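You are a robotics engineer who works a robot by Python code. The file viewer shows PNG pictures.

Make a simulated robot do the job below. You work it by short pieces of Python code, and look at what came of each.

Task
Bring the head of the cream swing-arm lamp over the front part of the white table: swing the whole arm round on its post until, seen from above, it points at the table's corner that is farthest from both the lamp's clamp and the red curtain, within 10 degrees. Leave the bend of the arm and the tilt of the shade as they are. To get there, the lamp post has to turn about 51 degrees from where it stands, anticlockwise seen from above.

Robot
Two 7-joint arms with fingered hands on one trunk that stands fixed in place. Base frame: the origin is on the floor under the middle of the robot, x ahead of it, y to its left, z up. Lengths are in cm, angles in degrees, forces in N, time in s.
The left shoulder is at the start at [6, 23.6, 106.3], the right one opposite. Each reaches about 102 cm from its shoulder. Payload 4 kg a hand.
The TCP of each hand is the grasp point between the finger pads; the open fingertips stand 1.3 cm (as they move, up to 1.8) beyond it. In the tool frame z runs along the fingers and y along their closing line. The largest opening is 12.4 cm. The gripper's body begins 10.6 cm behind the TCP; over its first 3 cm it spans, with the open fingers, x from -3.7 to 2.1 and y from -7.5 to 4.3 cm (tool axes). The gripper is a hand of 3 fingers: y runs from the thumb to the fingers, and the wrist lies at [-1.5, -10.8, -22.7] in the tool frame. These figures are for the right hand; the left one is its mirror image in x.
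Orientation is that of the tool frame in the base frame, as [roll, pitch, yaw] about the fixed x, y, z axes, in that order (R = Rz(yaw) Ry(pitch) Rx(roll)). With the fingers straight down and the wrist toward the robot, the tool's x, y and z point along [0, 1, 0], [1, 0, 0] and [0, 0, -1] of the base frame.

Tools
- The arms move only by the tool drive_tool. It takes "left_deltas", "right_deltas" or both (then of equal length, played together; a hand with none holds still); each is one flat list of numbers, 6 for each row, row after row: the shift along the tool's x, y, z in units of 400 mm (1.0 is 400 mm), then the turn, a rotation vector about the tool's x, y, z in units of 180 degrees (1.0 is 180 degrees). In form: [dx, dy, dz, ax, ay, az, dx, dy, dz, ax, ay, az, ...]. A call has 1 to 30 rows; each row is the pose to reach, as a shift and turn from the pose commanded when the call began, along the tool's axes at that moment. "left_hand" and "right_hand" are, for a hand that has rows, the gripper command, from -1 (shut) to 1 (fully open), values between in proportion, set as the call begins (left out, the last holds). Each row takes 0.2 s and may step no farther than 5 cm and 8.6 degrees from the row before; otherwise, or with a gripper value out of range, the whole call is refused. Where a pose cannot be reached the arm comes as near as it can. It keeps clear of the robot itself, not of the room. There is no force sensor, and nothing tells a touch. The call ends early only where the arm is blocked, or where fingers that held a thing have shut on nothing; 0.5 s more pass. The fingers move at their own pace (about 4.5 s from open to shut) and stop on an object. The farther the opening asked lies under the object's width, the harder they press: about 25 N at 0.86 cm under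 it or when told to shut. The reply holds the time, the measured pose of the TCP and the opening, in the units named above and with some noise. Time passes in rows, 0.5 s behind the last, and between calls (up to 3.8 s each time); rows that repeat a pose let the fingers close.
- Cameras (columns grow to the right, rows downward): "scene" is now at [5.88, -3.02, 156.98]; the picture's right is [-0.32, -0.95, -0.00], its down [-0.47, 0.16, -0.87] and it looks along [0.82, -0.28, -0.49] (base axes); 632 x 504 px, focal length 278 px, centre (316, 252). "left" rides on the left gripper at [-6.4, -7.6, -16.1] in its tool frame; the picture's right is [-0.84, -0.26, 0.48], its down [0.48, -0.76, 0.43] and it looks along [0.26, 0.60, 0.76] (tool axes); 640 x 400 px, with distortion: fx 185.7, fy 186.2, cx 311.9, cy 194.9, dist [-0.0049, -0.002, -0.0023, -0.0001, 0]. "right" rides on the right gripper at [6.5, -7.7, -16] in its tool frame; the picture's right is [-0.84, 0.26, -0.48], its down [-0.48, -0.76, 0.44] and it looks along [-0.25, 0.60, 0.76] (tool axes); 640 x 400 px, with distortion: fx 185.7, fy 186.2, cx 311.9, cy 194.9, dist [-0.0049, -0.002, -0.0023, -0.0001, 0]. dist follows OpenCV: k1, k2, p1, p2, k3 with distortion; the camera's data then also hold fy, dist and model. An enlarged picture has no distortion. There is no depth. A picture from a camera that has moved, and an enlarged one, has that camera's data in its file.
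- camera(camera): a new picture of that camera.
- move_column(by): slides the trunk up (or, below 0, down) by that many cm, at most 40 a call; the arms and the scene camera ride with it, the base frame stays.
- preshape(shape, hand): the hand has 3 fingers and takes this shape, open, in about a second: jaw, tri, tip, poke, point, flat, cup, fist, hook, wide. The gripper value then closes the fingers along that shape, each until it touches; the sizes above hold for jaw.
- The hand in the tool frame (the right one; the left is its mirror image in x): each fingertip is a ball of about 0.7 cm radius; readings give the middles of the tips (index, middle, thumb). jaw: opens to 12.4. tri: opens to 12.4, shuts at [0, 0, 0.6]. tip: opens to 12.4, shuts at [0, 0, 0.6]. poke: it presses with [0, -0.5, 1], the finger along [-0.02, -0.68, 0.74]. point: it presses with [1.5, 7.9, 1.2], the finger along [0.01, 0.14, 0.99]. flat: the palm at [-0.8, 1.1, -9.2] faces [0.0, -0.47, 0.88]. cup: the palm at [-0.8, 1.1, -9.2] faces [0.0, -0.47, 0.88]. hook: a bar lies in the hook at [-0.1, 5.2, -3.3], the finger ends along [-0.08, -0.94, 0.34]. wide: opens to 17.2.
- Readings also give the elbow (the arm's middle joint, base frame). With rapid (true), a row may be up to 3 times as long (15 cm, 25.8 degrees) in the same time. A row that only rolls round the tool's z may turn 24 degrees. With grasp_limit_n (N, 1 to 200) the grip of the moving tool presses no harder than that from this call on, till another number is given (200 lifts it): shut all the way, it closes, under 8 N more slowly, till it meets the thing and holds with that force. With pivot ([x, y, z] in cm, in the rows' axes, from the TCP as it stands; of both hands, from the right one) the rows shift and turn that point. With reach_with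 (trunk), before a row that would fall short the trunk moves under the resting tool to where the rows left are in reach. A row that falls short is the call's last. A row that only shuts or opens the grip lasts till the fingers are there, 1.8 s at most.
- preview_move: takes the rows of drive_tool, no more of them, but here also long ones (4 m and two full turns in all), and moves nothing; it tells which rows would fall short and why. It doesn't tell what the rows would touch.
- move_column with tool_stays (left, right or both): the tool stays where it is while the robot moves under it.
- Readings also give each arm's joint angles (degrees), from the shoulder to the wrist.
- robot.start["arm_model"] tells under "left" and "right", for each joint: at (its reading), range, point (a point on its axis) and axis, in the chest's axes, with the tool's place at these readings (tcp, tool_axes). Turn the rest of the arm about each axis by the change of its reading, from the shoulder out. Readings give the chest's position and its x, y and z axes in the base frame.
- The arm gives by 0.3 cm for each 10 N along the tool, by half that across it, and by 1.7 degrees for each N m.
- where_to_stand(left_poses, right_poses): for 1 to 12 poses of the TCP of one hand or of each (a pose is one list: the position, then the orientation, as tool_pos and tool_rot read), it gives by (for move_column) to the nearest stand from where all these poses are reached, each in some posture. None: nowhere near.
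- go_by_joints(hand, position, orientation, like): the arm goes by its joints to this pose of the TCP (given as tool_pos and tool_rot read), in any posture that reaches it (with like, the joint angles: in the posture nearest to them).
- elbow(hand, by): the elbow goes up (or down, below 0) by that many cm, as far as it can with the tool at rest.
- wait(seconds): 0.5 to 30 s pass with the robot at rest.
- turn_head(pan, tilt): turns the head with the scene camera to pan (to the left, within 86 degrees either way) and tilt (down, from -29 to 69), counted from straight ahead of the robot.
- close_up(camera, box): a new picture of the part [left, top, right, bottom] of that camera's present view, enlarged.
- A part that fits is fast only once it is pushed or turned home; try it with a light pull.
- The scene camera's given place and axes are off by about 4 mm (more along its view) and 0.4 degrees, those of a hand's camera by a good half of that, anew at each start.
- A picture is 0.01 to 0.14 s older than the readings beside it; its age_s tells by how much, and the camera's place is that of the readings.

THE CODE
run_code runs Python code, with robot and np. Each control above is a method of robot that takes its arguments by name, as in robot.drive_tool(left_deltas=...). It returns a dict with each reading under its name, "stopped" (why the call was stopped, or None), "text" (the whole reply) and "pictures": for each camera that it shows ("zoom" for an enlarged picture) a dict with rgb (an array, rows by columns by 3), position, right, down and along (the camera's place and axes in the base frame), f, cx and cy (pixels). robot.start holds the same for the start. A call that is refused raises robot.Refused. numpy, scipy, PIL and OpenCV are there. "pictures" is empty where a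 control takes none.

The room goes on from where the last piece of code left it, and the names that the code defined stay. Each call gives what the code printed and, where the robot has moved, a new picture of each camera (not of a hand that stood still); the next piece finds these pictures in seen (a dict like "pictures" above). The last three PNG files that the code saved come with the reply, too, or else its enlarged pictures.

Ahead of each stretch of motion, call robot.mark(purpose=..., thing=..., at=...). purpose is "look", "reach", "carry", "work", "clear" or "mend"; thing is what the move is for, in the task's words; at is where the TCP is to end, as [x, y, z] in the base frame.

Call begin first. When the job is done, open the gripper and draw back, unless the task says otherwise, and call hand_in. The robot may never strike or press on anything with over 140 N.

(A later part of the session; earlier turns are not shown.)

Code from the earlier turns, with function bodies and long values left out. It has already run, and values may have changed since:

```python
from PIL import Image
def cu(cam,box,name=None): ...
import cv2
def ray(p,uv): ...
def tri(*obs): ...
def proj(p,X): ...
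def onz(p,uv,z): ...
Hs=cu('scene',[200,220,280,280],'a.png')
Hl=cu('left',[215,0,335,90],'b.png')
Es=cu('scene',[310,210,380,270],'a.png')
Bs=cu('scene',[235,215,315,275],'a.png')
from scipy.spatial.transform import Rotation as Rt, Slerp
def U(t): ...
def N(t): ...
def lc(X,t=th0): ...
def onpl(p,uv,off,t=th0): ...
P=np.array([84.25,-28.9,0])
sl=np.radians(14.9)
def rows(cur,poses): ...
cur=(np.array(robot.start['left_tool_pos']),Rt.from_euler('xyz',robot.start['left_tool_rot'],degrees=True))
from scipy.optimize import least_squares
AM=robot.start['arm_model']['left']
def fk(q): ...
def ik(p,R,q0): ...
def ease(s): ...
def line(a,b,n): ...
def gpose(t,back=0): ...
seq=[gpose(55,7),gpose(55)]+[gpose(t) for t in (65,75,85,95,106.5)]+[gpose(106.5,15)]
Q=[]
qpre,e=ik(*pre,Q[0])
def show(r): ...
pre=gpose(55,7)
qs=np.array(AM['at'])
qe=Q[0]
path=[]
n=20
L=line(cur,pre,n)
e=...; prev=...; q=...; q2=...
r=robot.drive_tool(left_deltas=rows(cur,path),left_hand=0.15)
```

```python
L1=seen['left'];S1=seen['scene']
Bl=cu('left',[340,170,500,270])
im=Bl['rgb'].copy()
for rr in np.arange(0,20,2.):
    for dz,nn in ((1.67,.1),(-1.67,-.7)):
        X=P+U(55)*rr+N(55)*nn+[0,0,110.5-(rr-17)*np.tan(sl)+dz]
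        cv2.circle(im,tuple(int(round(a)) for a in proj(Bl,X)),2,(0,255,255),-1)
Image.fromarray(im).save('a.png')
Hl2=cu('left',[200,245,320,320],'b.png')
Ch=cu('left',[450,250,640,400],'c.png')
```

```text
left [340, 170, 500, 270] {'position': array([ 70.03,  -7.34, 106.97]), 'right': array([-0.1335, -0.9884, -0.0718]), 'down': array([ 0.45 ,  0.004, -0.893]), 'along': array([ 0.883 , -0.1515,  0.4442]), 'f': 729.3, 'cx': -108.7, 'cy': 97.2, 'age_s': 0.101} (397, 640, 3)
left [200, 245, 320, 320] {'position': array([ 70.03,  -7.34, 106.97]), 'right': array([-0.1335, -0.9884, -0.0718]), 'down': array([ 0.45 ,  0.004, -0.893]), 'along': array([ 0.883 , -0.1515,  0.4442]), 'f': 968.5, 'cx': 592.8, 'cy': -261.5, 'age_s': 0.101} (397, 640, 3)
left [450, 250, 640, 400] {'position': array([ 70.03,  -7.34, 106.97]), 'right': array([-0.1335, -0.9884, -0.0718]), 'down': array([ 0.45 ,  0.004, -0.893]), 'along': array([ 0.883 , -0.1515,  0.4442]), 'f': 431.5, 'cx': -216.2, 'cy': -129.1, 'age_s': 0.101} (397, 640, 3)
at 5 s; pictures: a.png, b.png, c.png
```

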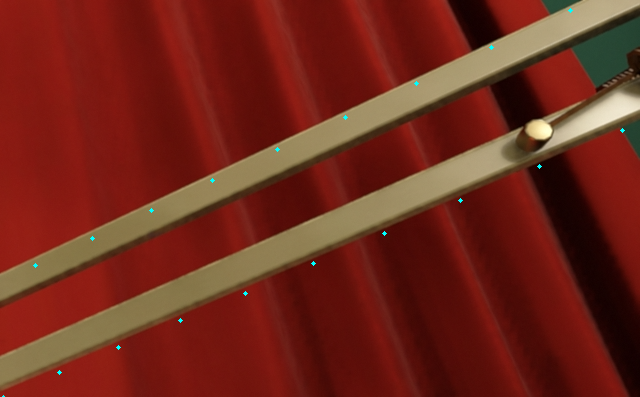

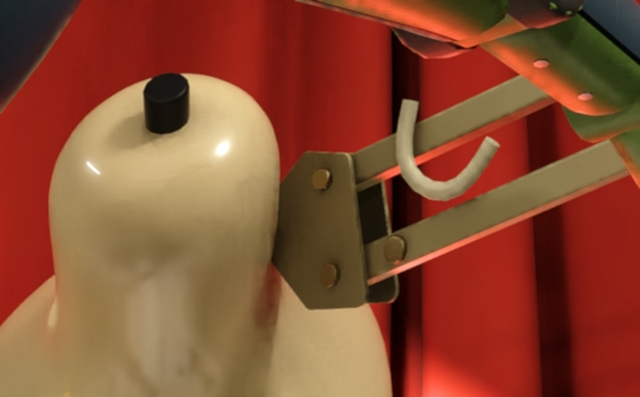

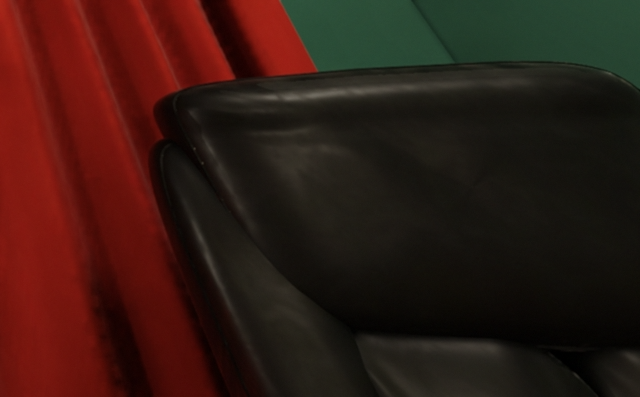

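```python
for nm,obs in dict(r1=[(Hs,(292,214)),(Hl,(265,112)),(Hl2,(320,180))],r2=[(Hs,(308,261)),(Hl,(304,161)),(Hl2,(328,276))],r3=[(Hs,(346,253)),(Hl,(326,129)),(Hl2,(393,249))],pin=[(Bs,(585,245)),(Bl,(538,131))],knob=[(Hs,(205,214)),(Hl,(174,125)),(Hl2,(167,87))],chair=[(Es,(475,388)),(Ch,(356,334))],chairtop=[(Es,(415,45)),(Ch,(180,95))]).items():
    X,e=tri(*obs);print(nm,X,e,lc(X).tolist())
im=Bl['rgb'].astype(int)
for u in (20,60,120,200,300,400):
    g=im[:,u-1:u+2].mean(1); m=(g[:,1]>0.45*g[:,0])&(g[:,1]>30)
    e=[i+.5 for i in range(0,396) if m[i]!=m[i+1]]
    a=[lc(onpl(Bl,(u,v),o)) for v,o in ((e[0],.1),(e[-1],-.7))]
    print(u,e,[round(b[2]+(b[0]-17)*np.tan(sl),2) for b in a])
```

```text
r1 [100.51  -4.04 108.49] [0.09, 0.26, 0.19] [29.69, 0.94, 108.49]
r2 [100.11  -4.42 106.14] [0.08, 0.26, 0.19] [29.15, 1.05, 106.14]
r3 [ 99.39  -6.13 106.65] [0.06, 0.21, 0.18] [27.34, 0.66, 106.65]
pin [ 84.74 -26.8  113.26] [0.17, 0.17] [2.0, 0.8, 113.26]
knob [ 97.35  -0.44 110.78] [0.16, 0.29, 0.14] [30.83, 5.59, 110.78]
chair [119.33 -67.94  81.53] [0.15, 0.15] [-11.86, -51.13, 81.53]
chairtop [124.84 -65.1  102.61] [0.48, 0.48] [-6.37, -54.01, 102.61]
20 [263.5, 296.5, 346.5, 381.5] [np.float64(112.43), np.float64(109.05)]
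60 [244.5, 278.5, 328.5, 364.5] [np.float64(112.42), np.float64(109.05)]
120 [215.5, 251.5, 302.5, 339.5] [np.float64(112.43), np.float64(109.02)]
200 [177.5, 215.5, 266.5, 305.5] [np.float64(112.43), np.float64(109.0)]
300 [131.5, 170.5, 222.5, 263.5] [np.float64(112.37), np.float64(108.96)]
400 [84.5, 123.5, 179.5, 220.5] [np.float64(112.33), np.float64(108.96)]
at 5 s; pictures: none, as the robot has not moved
```

```python
zg=110.65;ng=0.2
cmd=(np.array([88.12,-10.74,111.33]),pre[1])
g=gpose(55)
robot.mark(purpose='reach',thing='arm of the cream swing-arm lamp',at=[float(a) for a in g[0]])
r=robot.drive_tool(left_deltas=rows(cmd,line(cmd,g,6)));show(r);print(g[0]);cmd=g
if r['stopped'] is None and np.linalg.norm(np.array(r['left_tool_pos'])-g[0])<0.6:
    r=robot.drive_tool(left_deltas=[0.]*6,left_hand=-1,grasp_limit_n=18);show(r)
G=cu('left',[260,190,380,290],'a.png');G2=cu('scene',[225,215,305,275],'b.png')
```

```text
None {'time_s': 6.9, 'left_tool_pos': [93.72, -14.92, 110.59], 'left_tool_rot': [95.1, 15.0, 54.9], 'left_width': 7.05, 'left_fingertips': [[-0.77, 4.19, 0.53], [0.95, 4.37, 0.53], [0.06, -4.39, 0.53]], 'left_joint angles': [-31.7, 78.8, -32.5, 52.1, 3.2, -61.6, 29.7], 'left_elbow': [40.97, 7.2, 116.86], 'chest position': [0.18, -0.11, 106.22]}
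[ 93.83696901 -14.85969996 110.65      ]
None {'time_s': 9.0, 'left_tool_pos': [93.68, -14.89, 110.6], 'left_tool_rot': [95.1, 15.0, 54.9], 'left_width': 3.06, 'left_fingertips': [[-0.85, 2.0, 0.45], [0.96, 2.03, 0.49], [0.06, -2.4, 0.75]], 'left_joint angles': [-31.7, 78.7, -32.5, 52.3, 3.2, -61.6, 29.8], 'left_elbow': [40.89, 7.24, 116.95], 'chest position': [0.16, -0.11, 106.22]}
left [260, 190, 380, 290] {'position': array([ 75.56, -11.53, 106.25]), 'right': array([-0.1354, -0.9882, -0.0726]), 'down': array([ 0.4484,  0.0042, -0.8938]), 'along': array([ 0.8835, -0.1535,  0.4426]), 'f': 734.6, 'cx': 287.7, 'cy': 19.2, 'age_s': 0.103} (397, 640, 3)
scene [225, 215, 305, 275] {'position': array([  5.98,  -3.08, 156.92]), 'right': array([-3.172e-01, -9.484e-01, -5.000e-04]), 'down': array([-0.4699,  0.1576, -0.8685]), 'along': array([ 0.8238, -0.2753, -0.4956]), 'f': 2194.5, 'cx': 718.9, 'cy': 307.3, 'age_s': 0.089} (504, 632, 3)
at 9 s; pictures: scene, left, a.png, b.png
```

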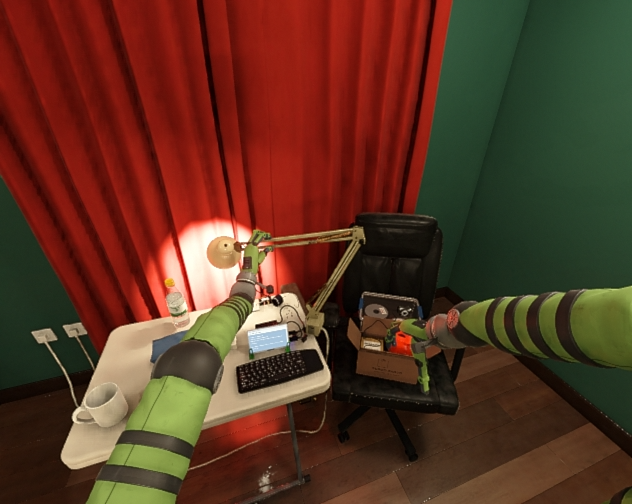

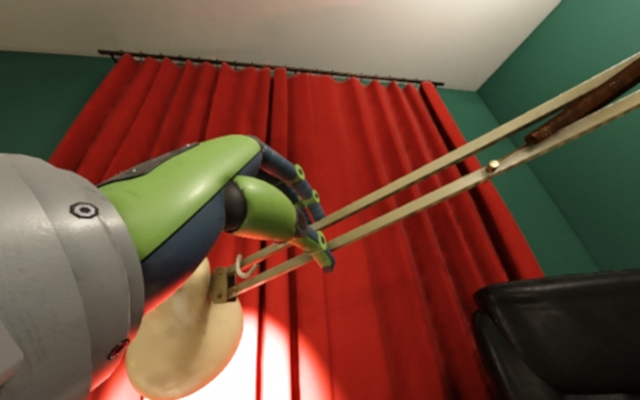

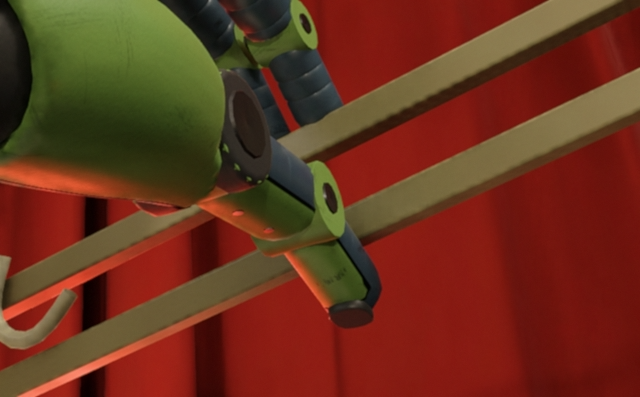

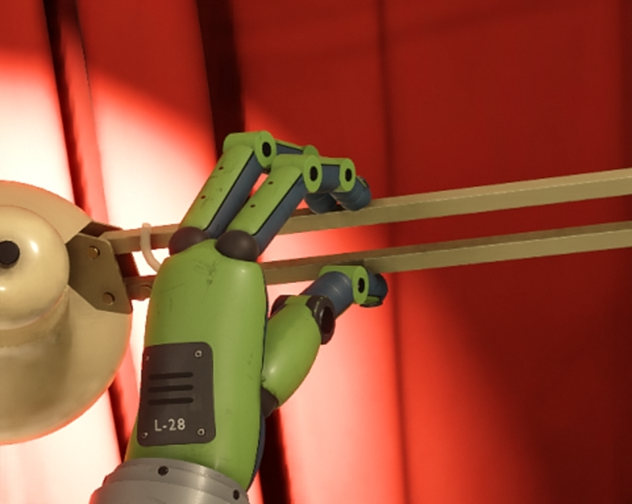

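```python
Lg=seen['left']
n=22;T=106.4
arc=[gpose(55+(T-55)*ease(i/n)) for i in range(1,n+1)]
pv=robot.preview_move(left_deltas=rows(cmd,arc))['text'];print(pv)
if 'every row is in reach' in pv:
    robot.mark(purpose='work',thing='arm of the cream swing-arm lamp',at=[float(a) for a in arc[-1][0]])
    r=robot.drive_tool(left_deltas=rows(cmd,arc));show(r);cmd=arc[-1];print(cmd[0],cmd[1].as_euler('xyz',degrees=True))
    G=cu('left',[260,190,380,290],'a.png');G3=cu('scene',[160,200,400,360],'b.png')
```

```text
every row is in reach
left fingertips at the last pose, as now bent (base frame): [[79.9, -12.7, 112.7], [79.5, -11.1, 112.3], [80.0, -13.1, 108.2]]
None {'time_s': 14.0, 'left_tool_pos': [79.24, -12.65, 110.56], 'left_tool_rot': [95.1, 15.0, 106.3], 'left_width': 2.78, 'left_fingertips': [[-0.85, 2.0, 0.45], [0.96, 2.0, 0.52], [0.06, -2.4, 0.75]], 'left_joint angles': [-51.3, 74.5, -23.3, 71.9, 58.2, -90.3, -23.5], 'left_elbow': [31.59, -1.74, 123.14], 'chest position': [0.2, -0.21, 106.21]}
[ 79.25833244 -12.64813072 110.65      ] [ 95.   14.9 106.4]
left [260, 190, 380, 290] {'position': array([ 65.47, -24.72, 106.27]), 'right': array([ 0.6889, -0.7214, -0.0711]), 'down': array([ 0.2784,  0.354 , -0.8928]), 'along': array([0.6692, 0.5953, 0.4447]), 'f': 734.6, 'cx': 287.7, 'cy': 19.2, 'age_s': 0.098} (397, 640, 3)
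scene [160, 200, 400, 360] {'position': array([  5.96,  -3.15, 156.87]), 'right': array([-0.3172, -0.9484, -0.001 ]), 'down': array([-0.4698,  0.158 , -0.8685]), 'along': array([ 0.8238, -0.275 , -0.4957]), 'f': 731.5, 'cx': 410.8, 'cy': 178.3, 'age_s': 0.117} (504, 632, 3)
at 14 s; pictures: scene, left, a.png, b.png
```

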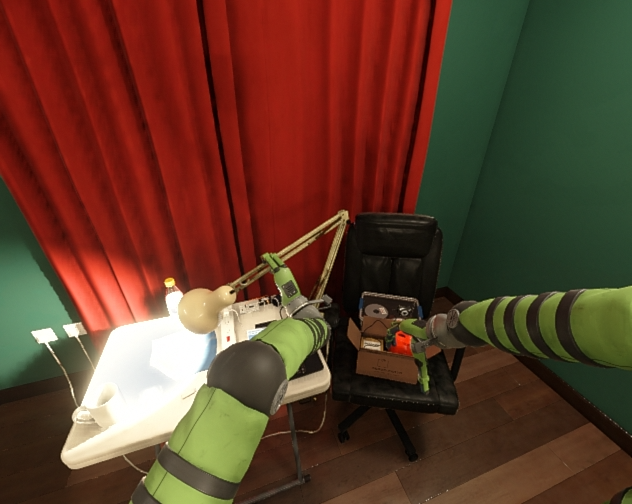

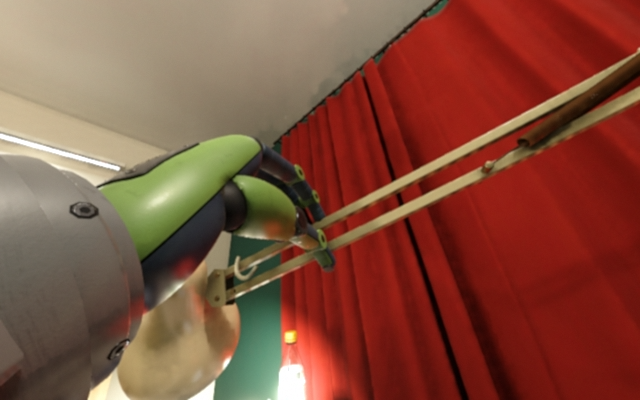

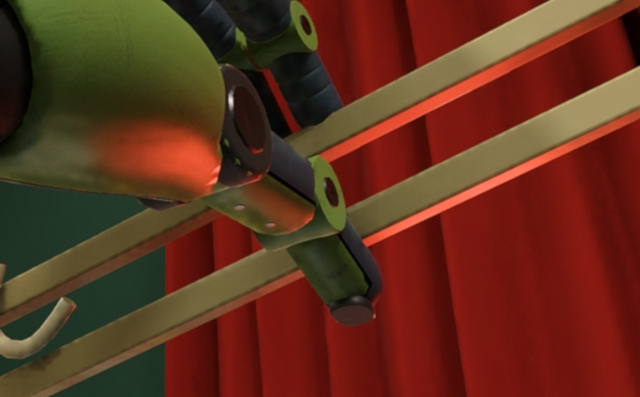

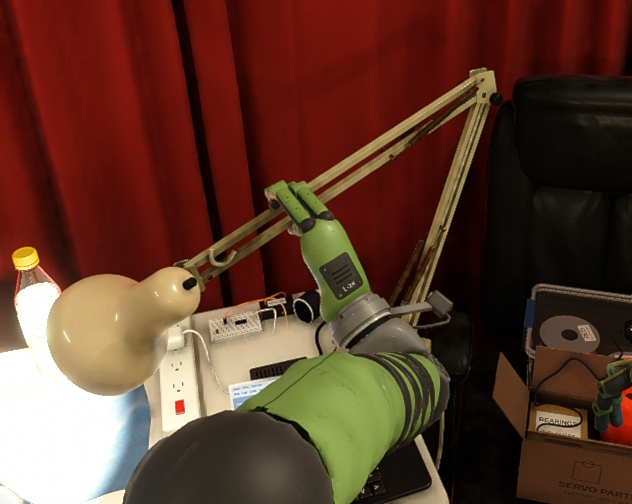

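```python
def rot(X,a): return Rt.from_euler('z',a,degrees=True).apply(np.array(X)-P)+P
K0=(97.35,-0.44,110.78);E0=(74.49,-40.79,116.53)
for a in (48,50,51.4,53): print(a,proj(G3,rot(K0,a)).round(0),proj(G3,rot(E0,a)).round(0))
print('seen about (190,283) and (496,99)')
def retreat(n=12):
    a=cmd[0];b=gpose(T,9)[0];c=np.array([60.,-17,109.])
    Re=Rt.from_euler('xyz',[120,10,92],degrees=True);S=Slerp([0,1],Rt.concatenate([cmd[1],Re]))
    out=[]
    for i in range(1,n+1):
        s=ease(i/n);out.append(((1-s)**2*a+2*s*(1-s)*b+s*s*c,S(s**1.5)))
    return out
ret=retreat();q=np.array(r['left_joint angles'])
for p,R in ret:
    q,e=ik(p,R,q);print(p.round(1),lc(p,T).tolist(),q.round(0),fk(q)[2][5].round(0),(p+R.apply([-6.4,-7.6,-16.1])).round(0))
print(robot.preview_move(left_deltas=rows(cmd,ret))['text'])
```

```text
48 [183. 270.] [511. 109.]
50 [188. 274.] [508. 107.]
51.4 [192. 278.] [507. 106.]
53 [197. 281.] [505. 105.]
seen about (190,283) and (496,99)
[ 78.9 -12.7 110.7] [17.01, 0.55, 110.68] [-52.  75. -23.  72.  58. -91. -24.] [ 57. -20. 102.] [ 65. -25. 106.]
[ 78.  -13.  110.7] [17.03, 1.54, 110.74] [-53.  74. -23.  74.  59. -91. -23.] [ 55. -20. 102.] [ 64. -25. 107.]
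[ 76.5 -13.4 110.8] [17.08, 3.05, 110.81] [-54.  72. -22.  78.  59. -91. -23.] [ 54. -20. 103.] [ 62. -25. 107.]
[ 74.6 -13.8 110.8] [17.16, 4.97, 110.83] [-56.  69. -21.  82.  59. -91. -22.] [ 52. -20. 103.] [ 60. -25. 107.]
[ 72.5 -14.4 110.8] [17.27, 7.2, 110.77] [-57.  66. -20.  88.  59. -91. -21.] [ 49. -20. 104.] [ 57. -25. 108.]
[ 70.1 -14.9 110.6] [17.42, 9.61, 110.62] [-59.  63. -19.  93.  59. -89. -21.] [ 46. -19. 105.] [ 54. -25. 109.]
[ 67.7 -15.4 110.4] [17.59, 12.08, 110.36] [-61.  59. -18.  98.  58. -88. -21.] [ 43. -19. 107.] [ 51. -25. 109.]
[ 65.4 -15.9 110. ] [17.77, 14.45, 110.04] [-62.  56. -16. 103.  58. -86. -21.] [ 40. -18. 108.] [ 49. -25. 110.]
[ 63.3 -16.4 109.7] [17.95, 16.59, 109.68] [-63.  53. -15. 107.  58. -83. -21.] [ 38. -17. 109.] [ 46. -24. 111.]
[ 61.6 -16.7 109.3] [18.11, 18.32, 109.34] [-63.  50. -14. 110.  58. -81. -21.] [ 36. -17. 110.] [ 44. -24. 111.]
[ 60.4 -16.9 109.1] [18.22, 19.48, 109.09] [-64.  49. -13. 112.  58. -80. -21.] [ 35. -16. 110.] [ 43. -24. 111.]
[ 60. -17. 109.] [18.26, 19.9, 109.0] [-64.  48. -13. 113.  58. -79. -22.] [ 35. -16. 111.] [ 42. -24. 112.]
every row is in reach
left fingertips at the last pose, as now bent (base frame): [[61.4, -17.5, 110.5], [61.3, -15.8, 110.2], [59.5, -17.5, 106.5]]
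at 14 s; pictures: scene
```

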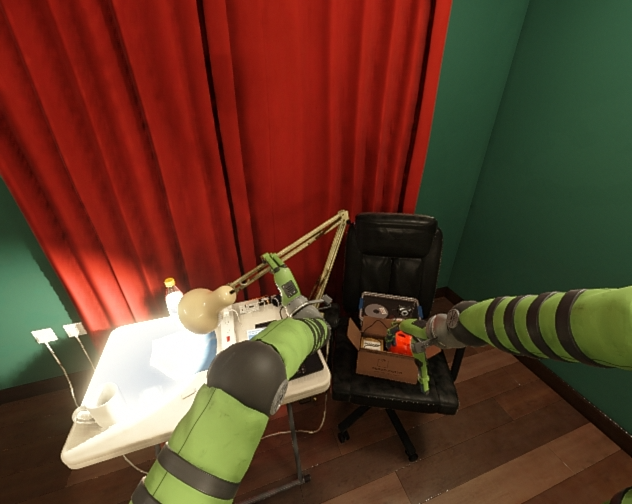

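```python
Es2=cu('scene',[300,200,360,250],'a.png');Hs3=cu('scene',[205,265,265,315],'b.png');Hl3=cu('left',[190,245,290,320],'c.png')
```

```text
scene [300, 200, 360, 250] {'position': array([  5.96,  -3.15, 156.87]), 'right': array([-0.3172, -0.9484, -0.001 ]), 'down': array([-0.4698,  0.158 , -0.8685]), 'along': array([ 0.8238, -0.275 , -0.4957]), 'f': 2800.1, 'cx': 174.9, 'cy': 524.2, 'age_s': 0.117} (504, 632, 3)
scene [205, 265, 265, 315] {'position': array([  5.96,  -3.15, 156.87]), 'right': array([-0.3172, -0.9484, -0.001 ]), 'down': array([-0.4698,  0.158 , -0.8685]), 'along': array([ 0.8238, -0.275 , -0.4957]), 'f': 2800.1, 'cx': 1132.5, 'cy': -131.0, 'age_s': 0.117} (504, 632, 3)
left [190, 245, 290, 320] {'position': array([ 65.47, -24.72, 106.27]), 'right': array([ 0.6889, -0.7214, -0.0711]), 'down': array([ 0.2784,  0.354 , -0.8928]), 'along': array([0.6692, 0.5953, 0.4447]), 'f': 967.4, 'cx': 697.3, 'cy': -261.1, 'age_s': 0.098} (397, 640, 3)
at 14 s; pictures: a.png, b.png, c.png
```

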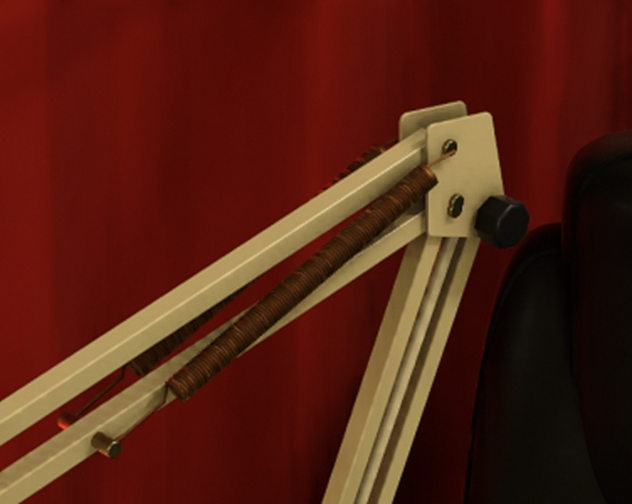

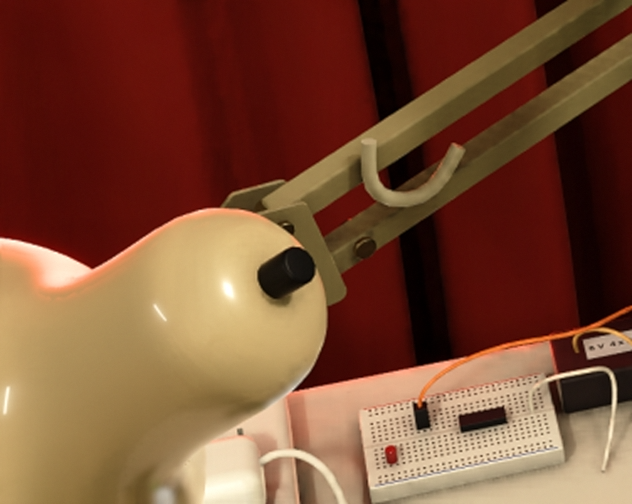

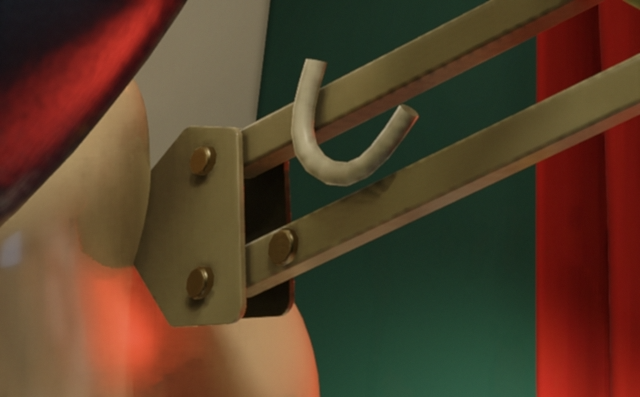

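```python
Ln=robot.camera(camera='left')['pictures']['left']
r3,e=tri((Hs3,(366,248)),(Hl3,(280,246)));print('r3',r3,e,lc(r3,T).tolist(),'was [27.34,.66,106.65]')
pin,e=tri((Es2,(113,448)),(Ln,(488,166)));print('pin',pin,e,lc(pin,T).tolist(),'was [2,.8,113.26]')
r1,e=tri((Hs3,(288,229)),(Hl3,(200,162)));print('r1',r1,e,lc(r1,T).tolist(),'was [29.69,.94,108.49]')
az=lambda d:np.degrees(np.arctan2(d[1],d[0]))
print('turn',az(r3-pin)-az(np.array([99.39,-6.13])-[84.74,-26.8]))
for nm,a,b in (('top-left',(383,151),(428,125)),('top-right',(462,163),(491,113)),('pin',(405,178),(450,148))):
    print(nm,lc(onpl(Es,a,.3,55.5),55.5).tolist(),[lc(onpl(Es2,b,.3,t),t).tolist() for t in (106.5,108)])
```

```text
r3 [ 75.88  -2.68 106.36] [0.07, 0.07] [27.52, 0.63, 106.36] was [27.34,.66,106.65]
pin [ 83.47 -26.83 113.5 ] [0.05, 0.05] [2.21, 0.16, 113.5] was [2,.8,113.26]
r1 [ 74.84  -0.64 108.21] [0.01, 0.01] [29.77, 1.05, 108.21] was [29.69,.94,108.49]
turn 52.77454953295848
top-left [-12.38, 0.3, 120.68] [[-10.62, 0.3, 121.91], [-10.86, 0.3, 121.77]]
top-right [-15.31, 0.3, 120.56] [[-13.4, 0.3, 121.71], [-13.72, 0.3, 121.53]]
pin [-13.27, 0.3, 119.69] [[-11.64, 0.3, 120.85], [-11.91, 0.3, 120.68]]
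at 14 s; pictures: none, as the robot has not moved
```

```python
def retreat(n=10):
    a=cmd[0];b=gpose(T,9)[0];c=np.array([60.,-15,110.])
    Re=Rt.from_euler('xyz',[112,12,80],degrees=True);S=Slerp([0,1],Rt.concatenate([cmd[1],Re]))
    return [((1-s)**2*a+2*s*(1-s)*b+s*s*c,S(s**1.5)) for s in [ease(i/n) for i in range(1,n+1)]]
ret=retreat();D=[0.]*6+rows(cmd,ret)
pv=robot.preview_move(left_deltas=D)['text'];print(pv)
if 'every row is in reach' in pv:
    robot.mark(purpose='clear',thing='arm of the cream swing-arm lamp',at=[float(a) for a in ret[-1][0]])
    r=robot.drive_tool(left_deltas=[0.]*6,left_hand=-0.05);show(r)
    if r['left_width']>4.8:
        r=robot.drive_tool(left_deltas=rows(cmd,ret),left_hand=1);show(r);cmd=ret[-1]
    Es4=cu('scene',[300,200,360,250],'a.png');Hs4=cu('scene',[205,265,265,315],'b.png');Ov=cu('scene',[40,200,400,490],'c.png')
```

```text
every row is in reach
left fingertips at the last pose, as now bent (base frame): [[61.1, -15.7, 111.7], [61.4, -14.0, 111.3], [59.7, -15.5, 107.4]]
None {'time_s': 15.3, 'left_tool_pos': [79.28, -12.78, 110.6], 'left_tool_rot': [94.9, 15.1, 106.3], 'left_width': 5.87, 'left_fingertips': [[-0.75, 3.64, 0.66], [0.9, 3.55, 0.55], [-0.07, -3.85, 0.67]], 'left_joint angles': [-51.3, 74.7, -23.4, 71.7, 58.2, -90.4, -23.4], 'left_elbow': [31.75, -1.84, 123.29], 'chest position': [0.18, -0.2, 106.22]}
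None {'time_s': 17.8, 'left_tool_pos': [59.83, -15.21, 109.94], 'left_tool_rot': [112.1, 11.9, 80.2], 'left_width': 11.61, 'left_fingertips': [[-0.74, 6.83, 0.49], [0.91, 6.9, 0.51], [-0.01, -6.91, 0.19]], 'left_joint angles': [-64.1, 46.6, -19.3, 122.0, 40.9, -82.6, -5.8], 'left_elbow': [20.82, 6.1, 138.96], 'chest position': [0.26, -0.08, 106.21]}
scene [300, 200, 360, 250] {'position': array([  5.86,  -3.1 , 157.01]), 'right': array([-3.172e-01, -9.484e-01, -9.000e-04]), 'down': array([-0.4692,  0.1577, -0.8689]), 'along': array([ 0.8241, -0.2752, -0.495 ]), 'f': 2800.1, 'cx': 174.9, 'cy': 524.2, 'age_s': 0.092} (504, 632, 3)
scene [205, 265, 265, 315] {'position': array([  5.86,  -3.1 , 157.01]), 'right': array([-3.172e-01, -9.484e-01, -8.000e-04]), 'down': array([-0.4692,  0.1577, -0.8689]), 'along': array([ 0.8241, -0.2752, -0.495 ]), 'f': 2800.1, 'cx': 1132.5, 'cy': -131.0, 'age_s': 0.102} (504, 632, 3)
scene [40, 200, 400, 490] {'position': array([  5.86,  -3.1 , 157.01]), 'right': array([-3.172e-01, -9.484e-01, -8.000e-04]), 'down': array([-0.4692,  0.1577, -0.8689]), 'along': array([ 0.8241, -0.2752, -0.495 ]), 'f': 482.8, 'cx': 482.8, 'cy': 90.4, 'age_s': 0.09} (504, 632, 3)
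at 18 s; pictures: scene, left, a.png, b.png, c.png
```

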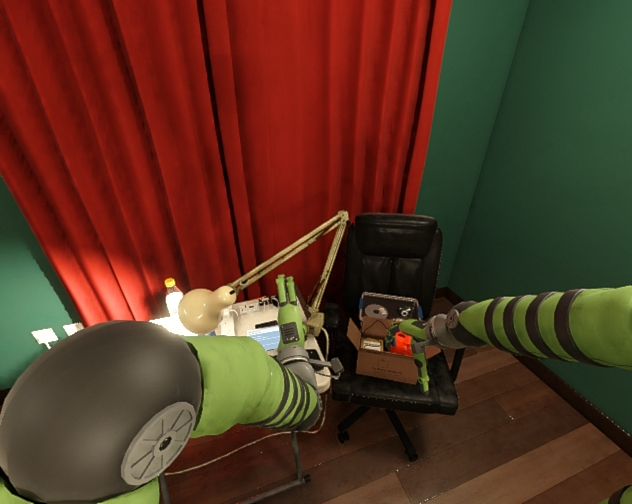

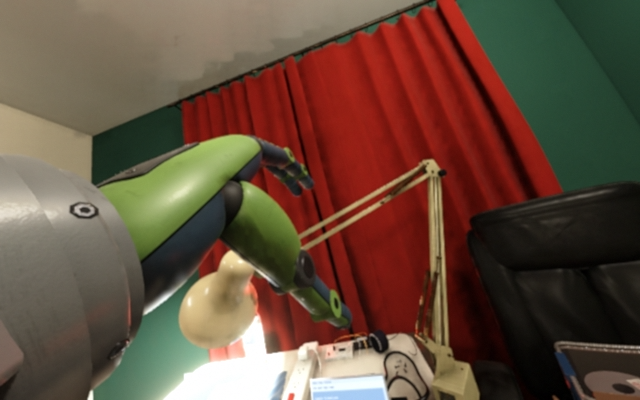

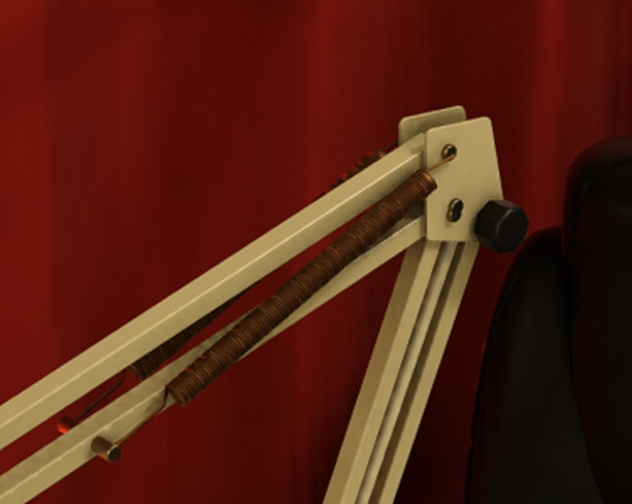

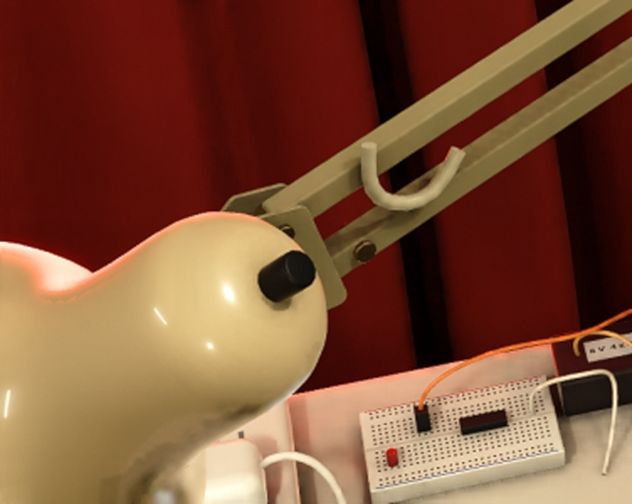

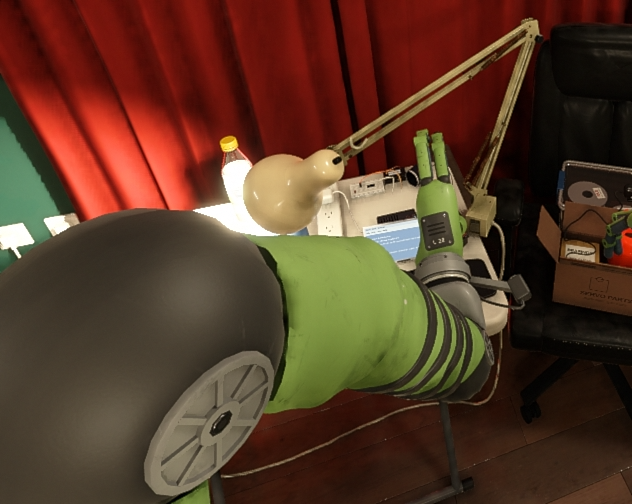

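```python
El=cu('left',[375,145,465,210],'a.png');Zr2=cu('right',[245,65,345,145],'b.png')
Image.fromarray(robot.camera(camera='right')['pictures']['right']['rgb']).save('c.png')
```

```text
left [375, 145, 465, 210] {'position': array([ 41.29, -18.49, 110.36]), 'right': array([ 0.1923, -0.9524, -0.2367]), 'down': array([ 0.1648,  0.2691, -0.9489]), 'along': array([0.9674, 0.1434, 0.2086]), 'f': 1131.5, 'cx': -341.0, 'cy': 302.4, 'age_s': 0.109} (397, 640, 3)
right [245, 65, 345, 145] {'position': array([ 34.85, -32.02, 115.45]), 'right': array([ 0.258 , -0.8375,  0.4816]), 'down': array([-0.7596, -0.4839, -0.4347]), 'along': array([ 0.5971, -0.2537, -0.761 ]), 'f': 924.8, 'cx': 404.3, 'cy': 644.0, 'age_s': 0.092} (397, 640, 3)
at 21 s; pictures: a.png, b.png, c.png
```

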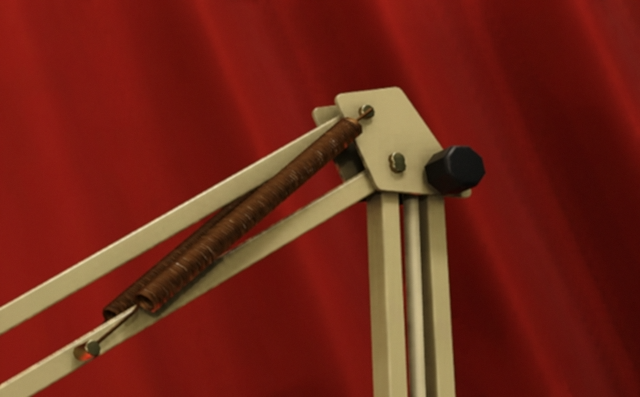

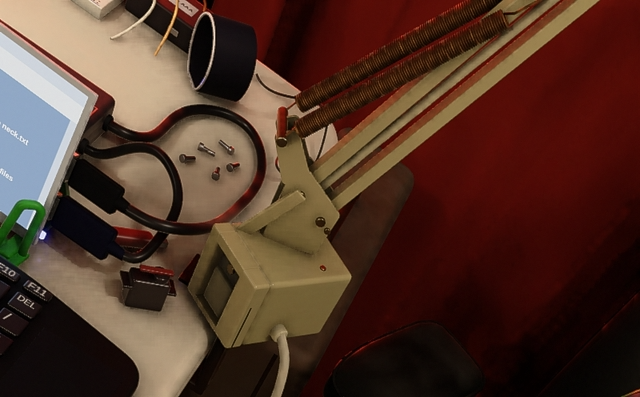

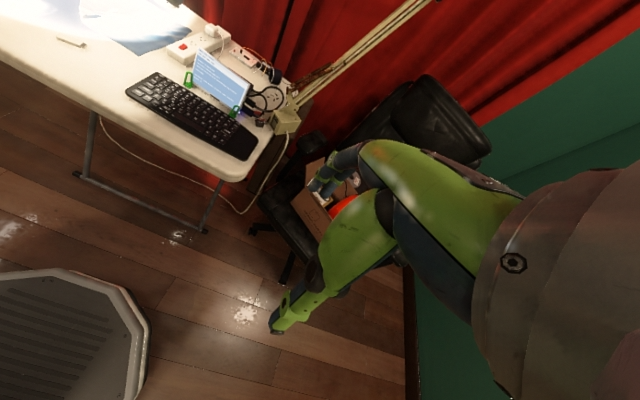

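```python
X,e=tri((Es4,(427,130)),(El,(337,95)));print(X,e,lc(X,T).tolist())
print('arm heading',az(r1-X),'corner',az(np.array([60.6,48.4,0])-P))
print('start elbow corner',lc(onpl(Es,(383,151),lc(X,T)[1])).tolist())
```

```text
[ 88.65 -39.91 121.19] [0.03, 0.03] [-11.8, -1.11, 121.19]
arm heading 109.375138576914 corner 107.01153521782099
start elbow corner [-12.19, -1.11, 120.08]
at 21 s; pictures: none, as the robot has not moved
```

Request:
hand_in()

```text
Handed in.
```

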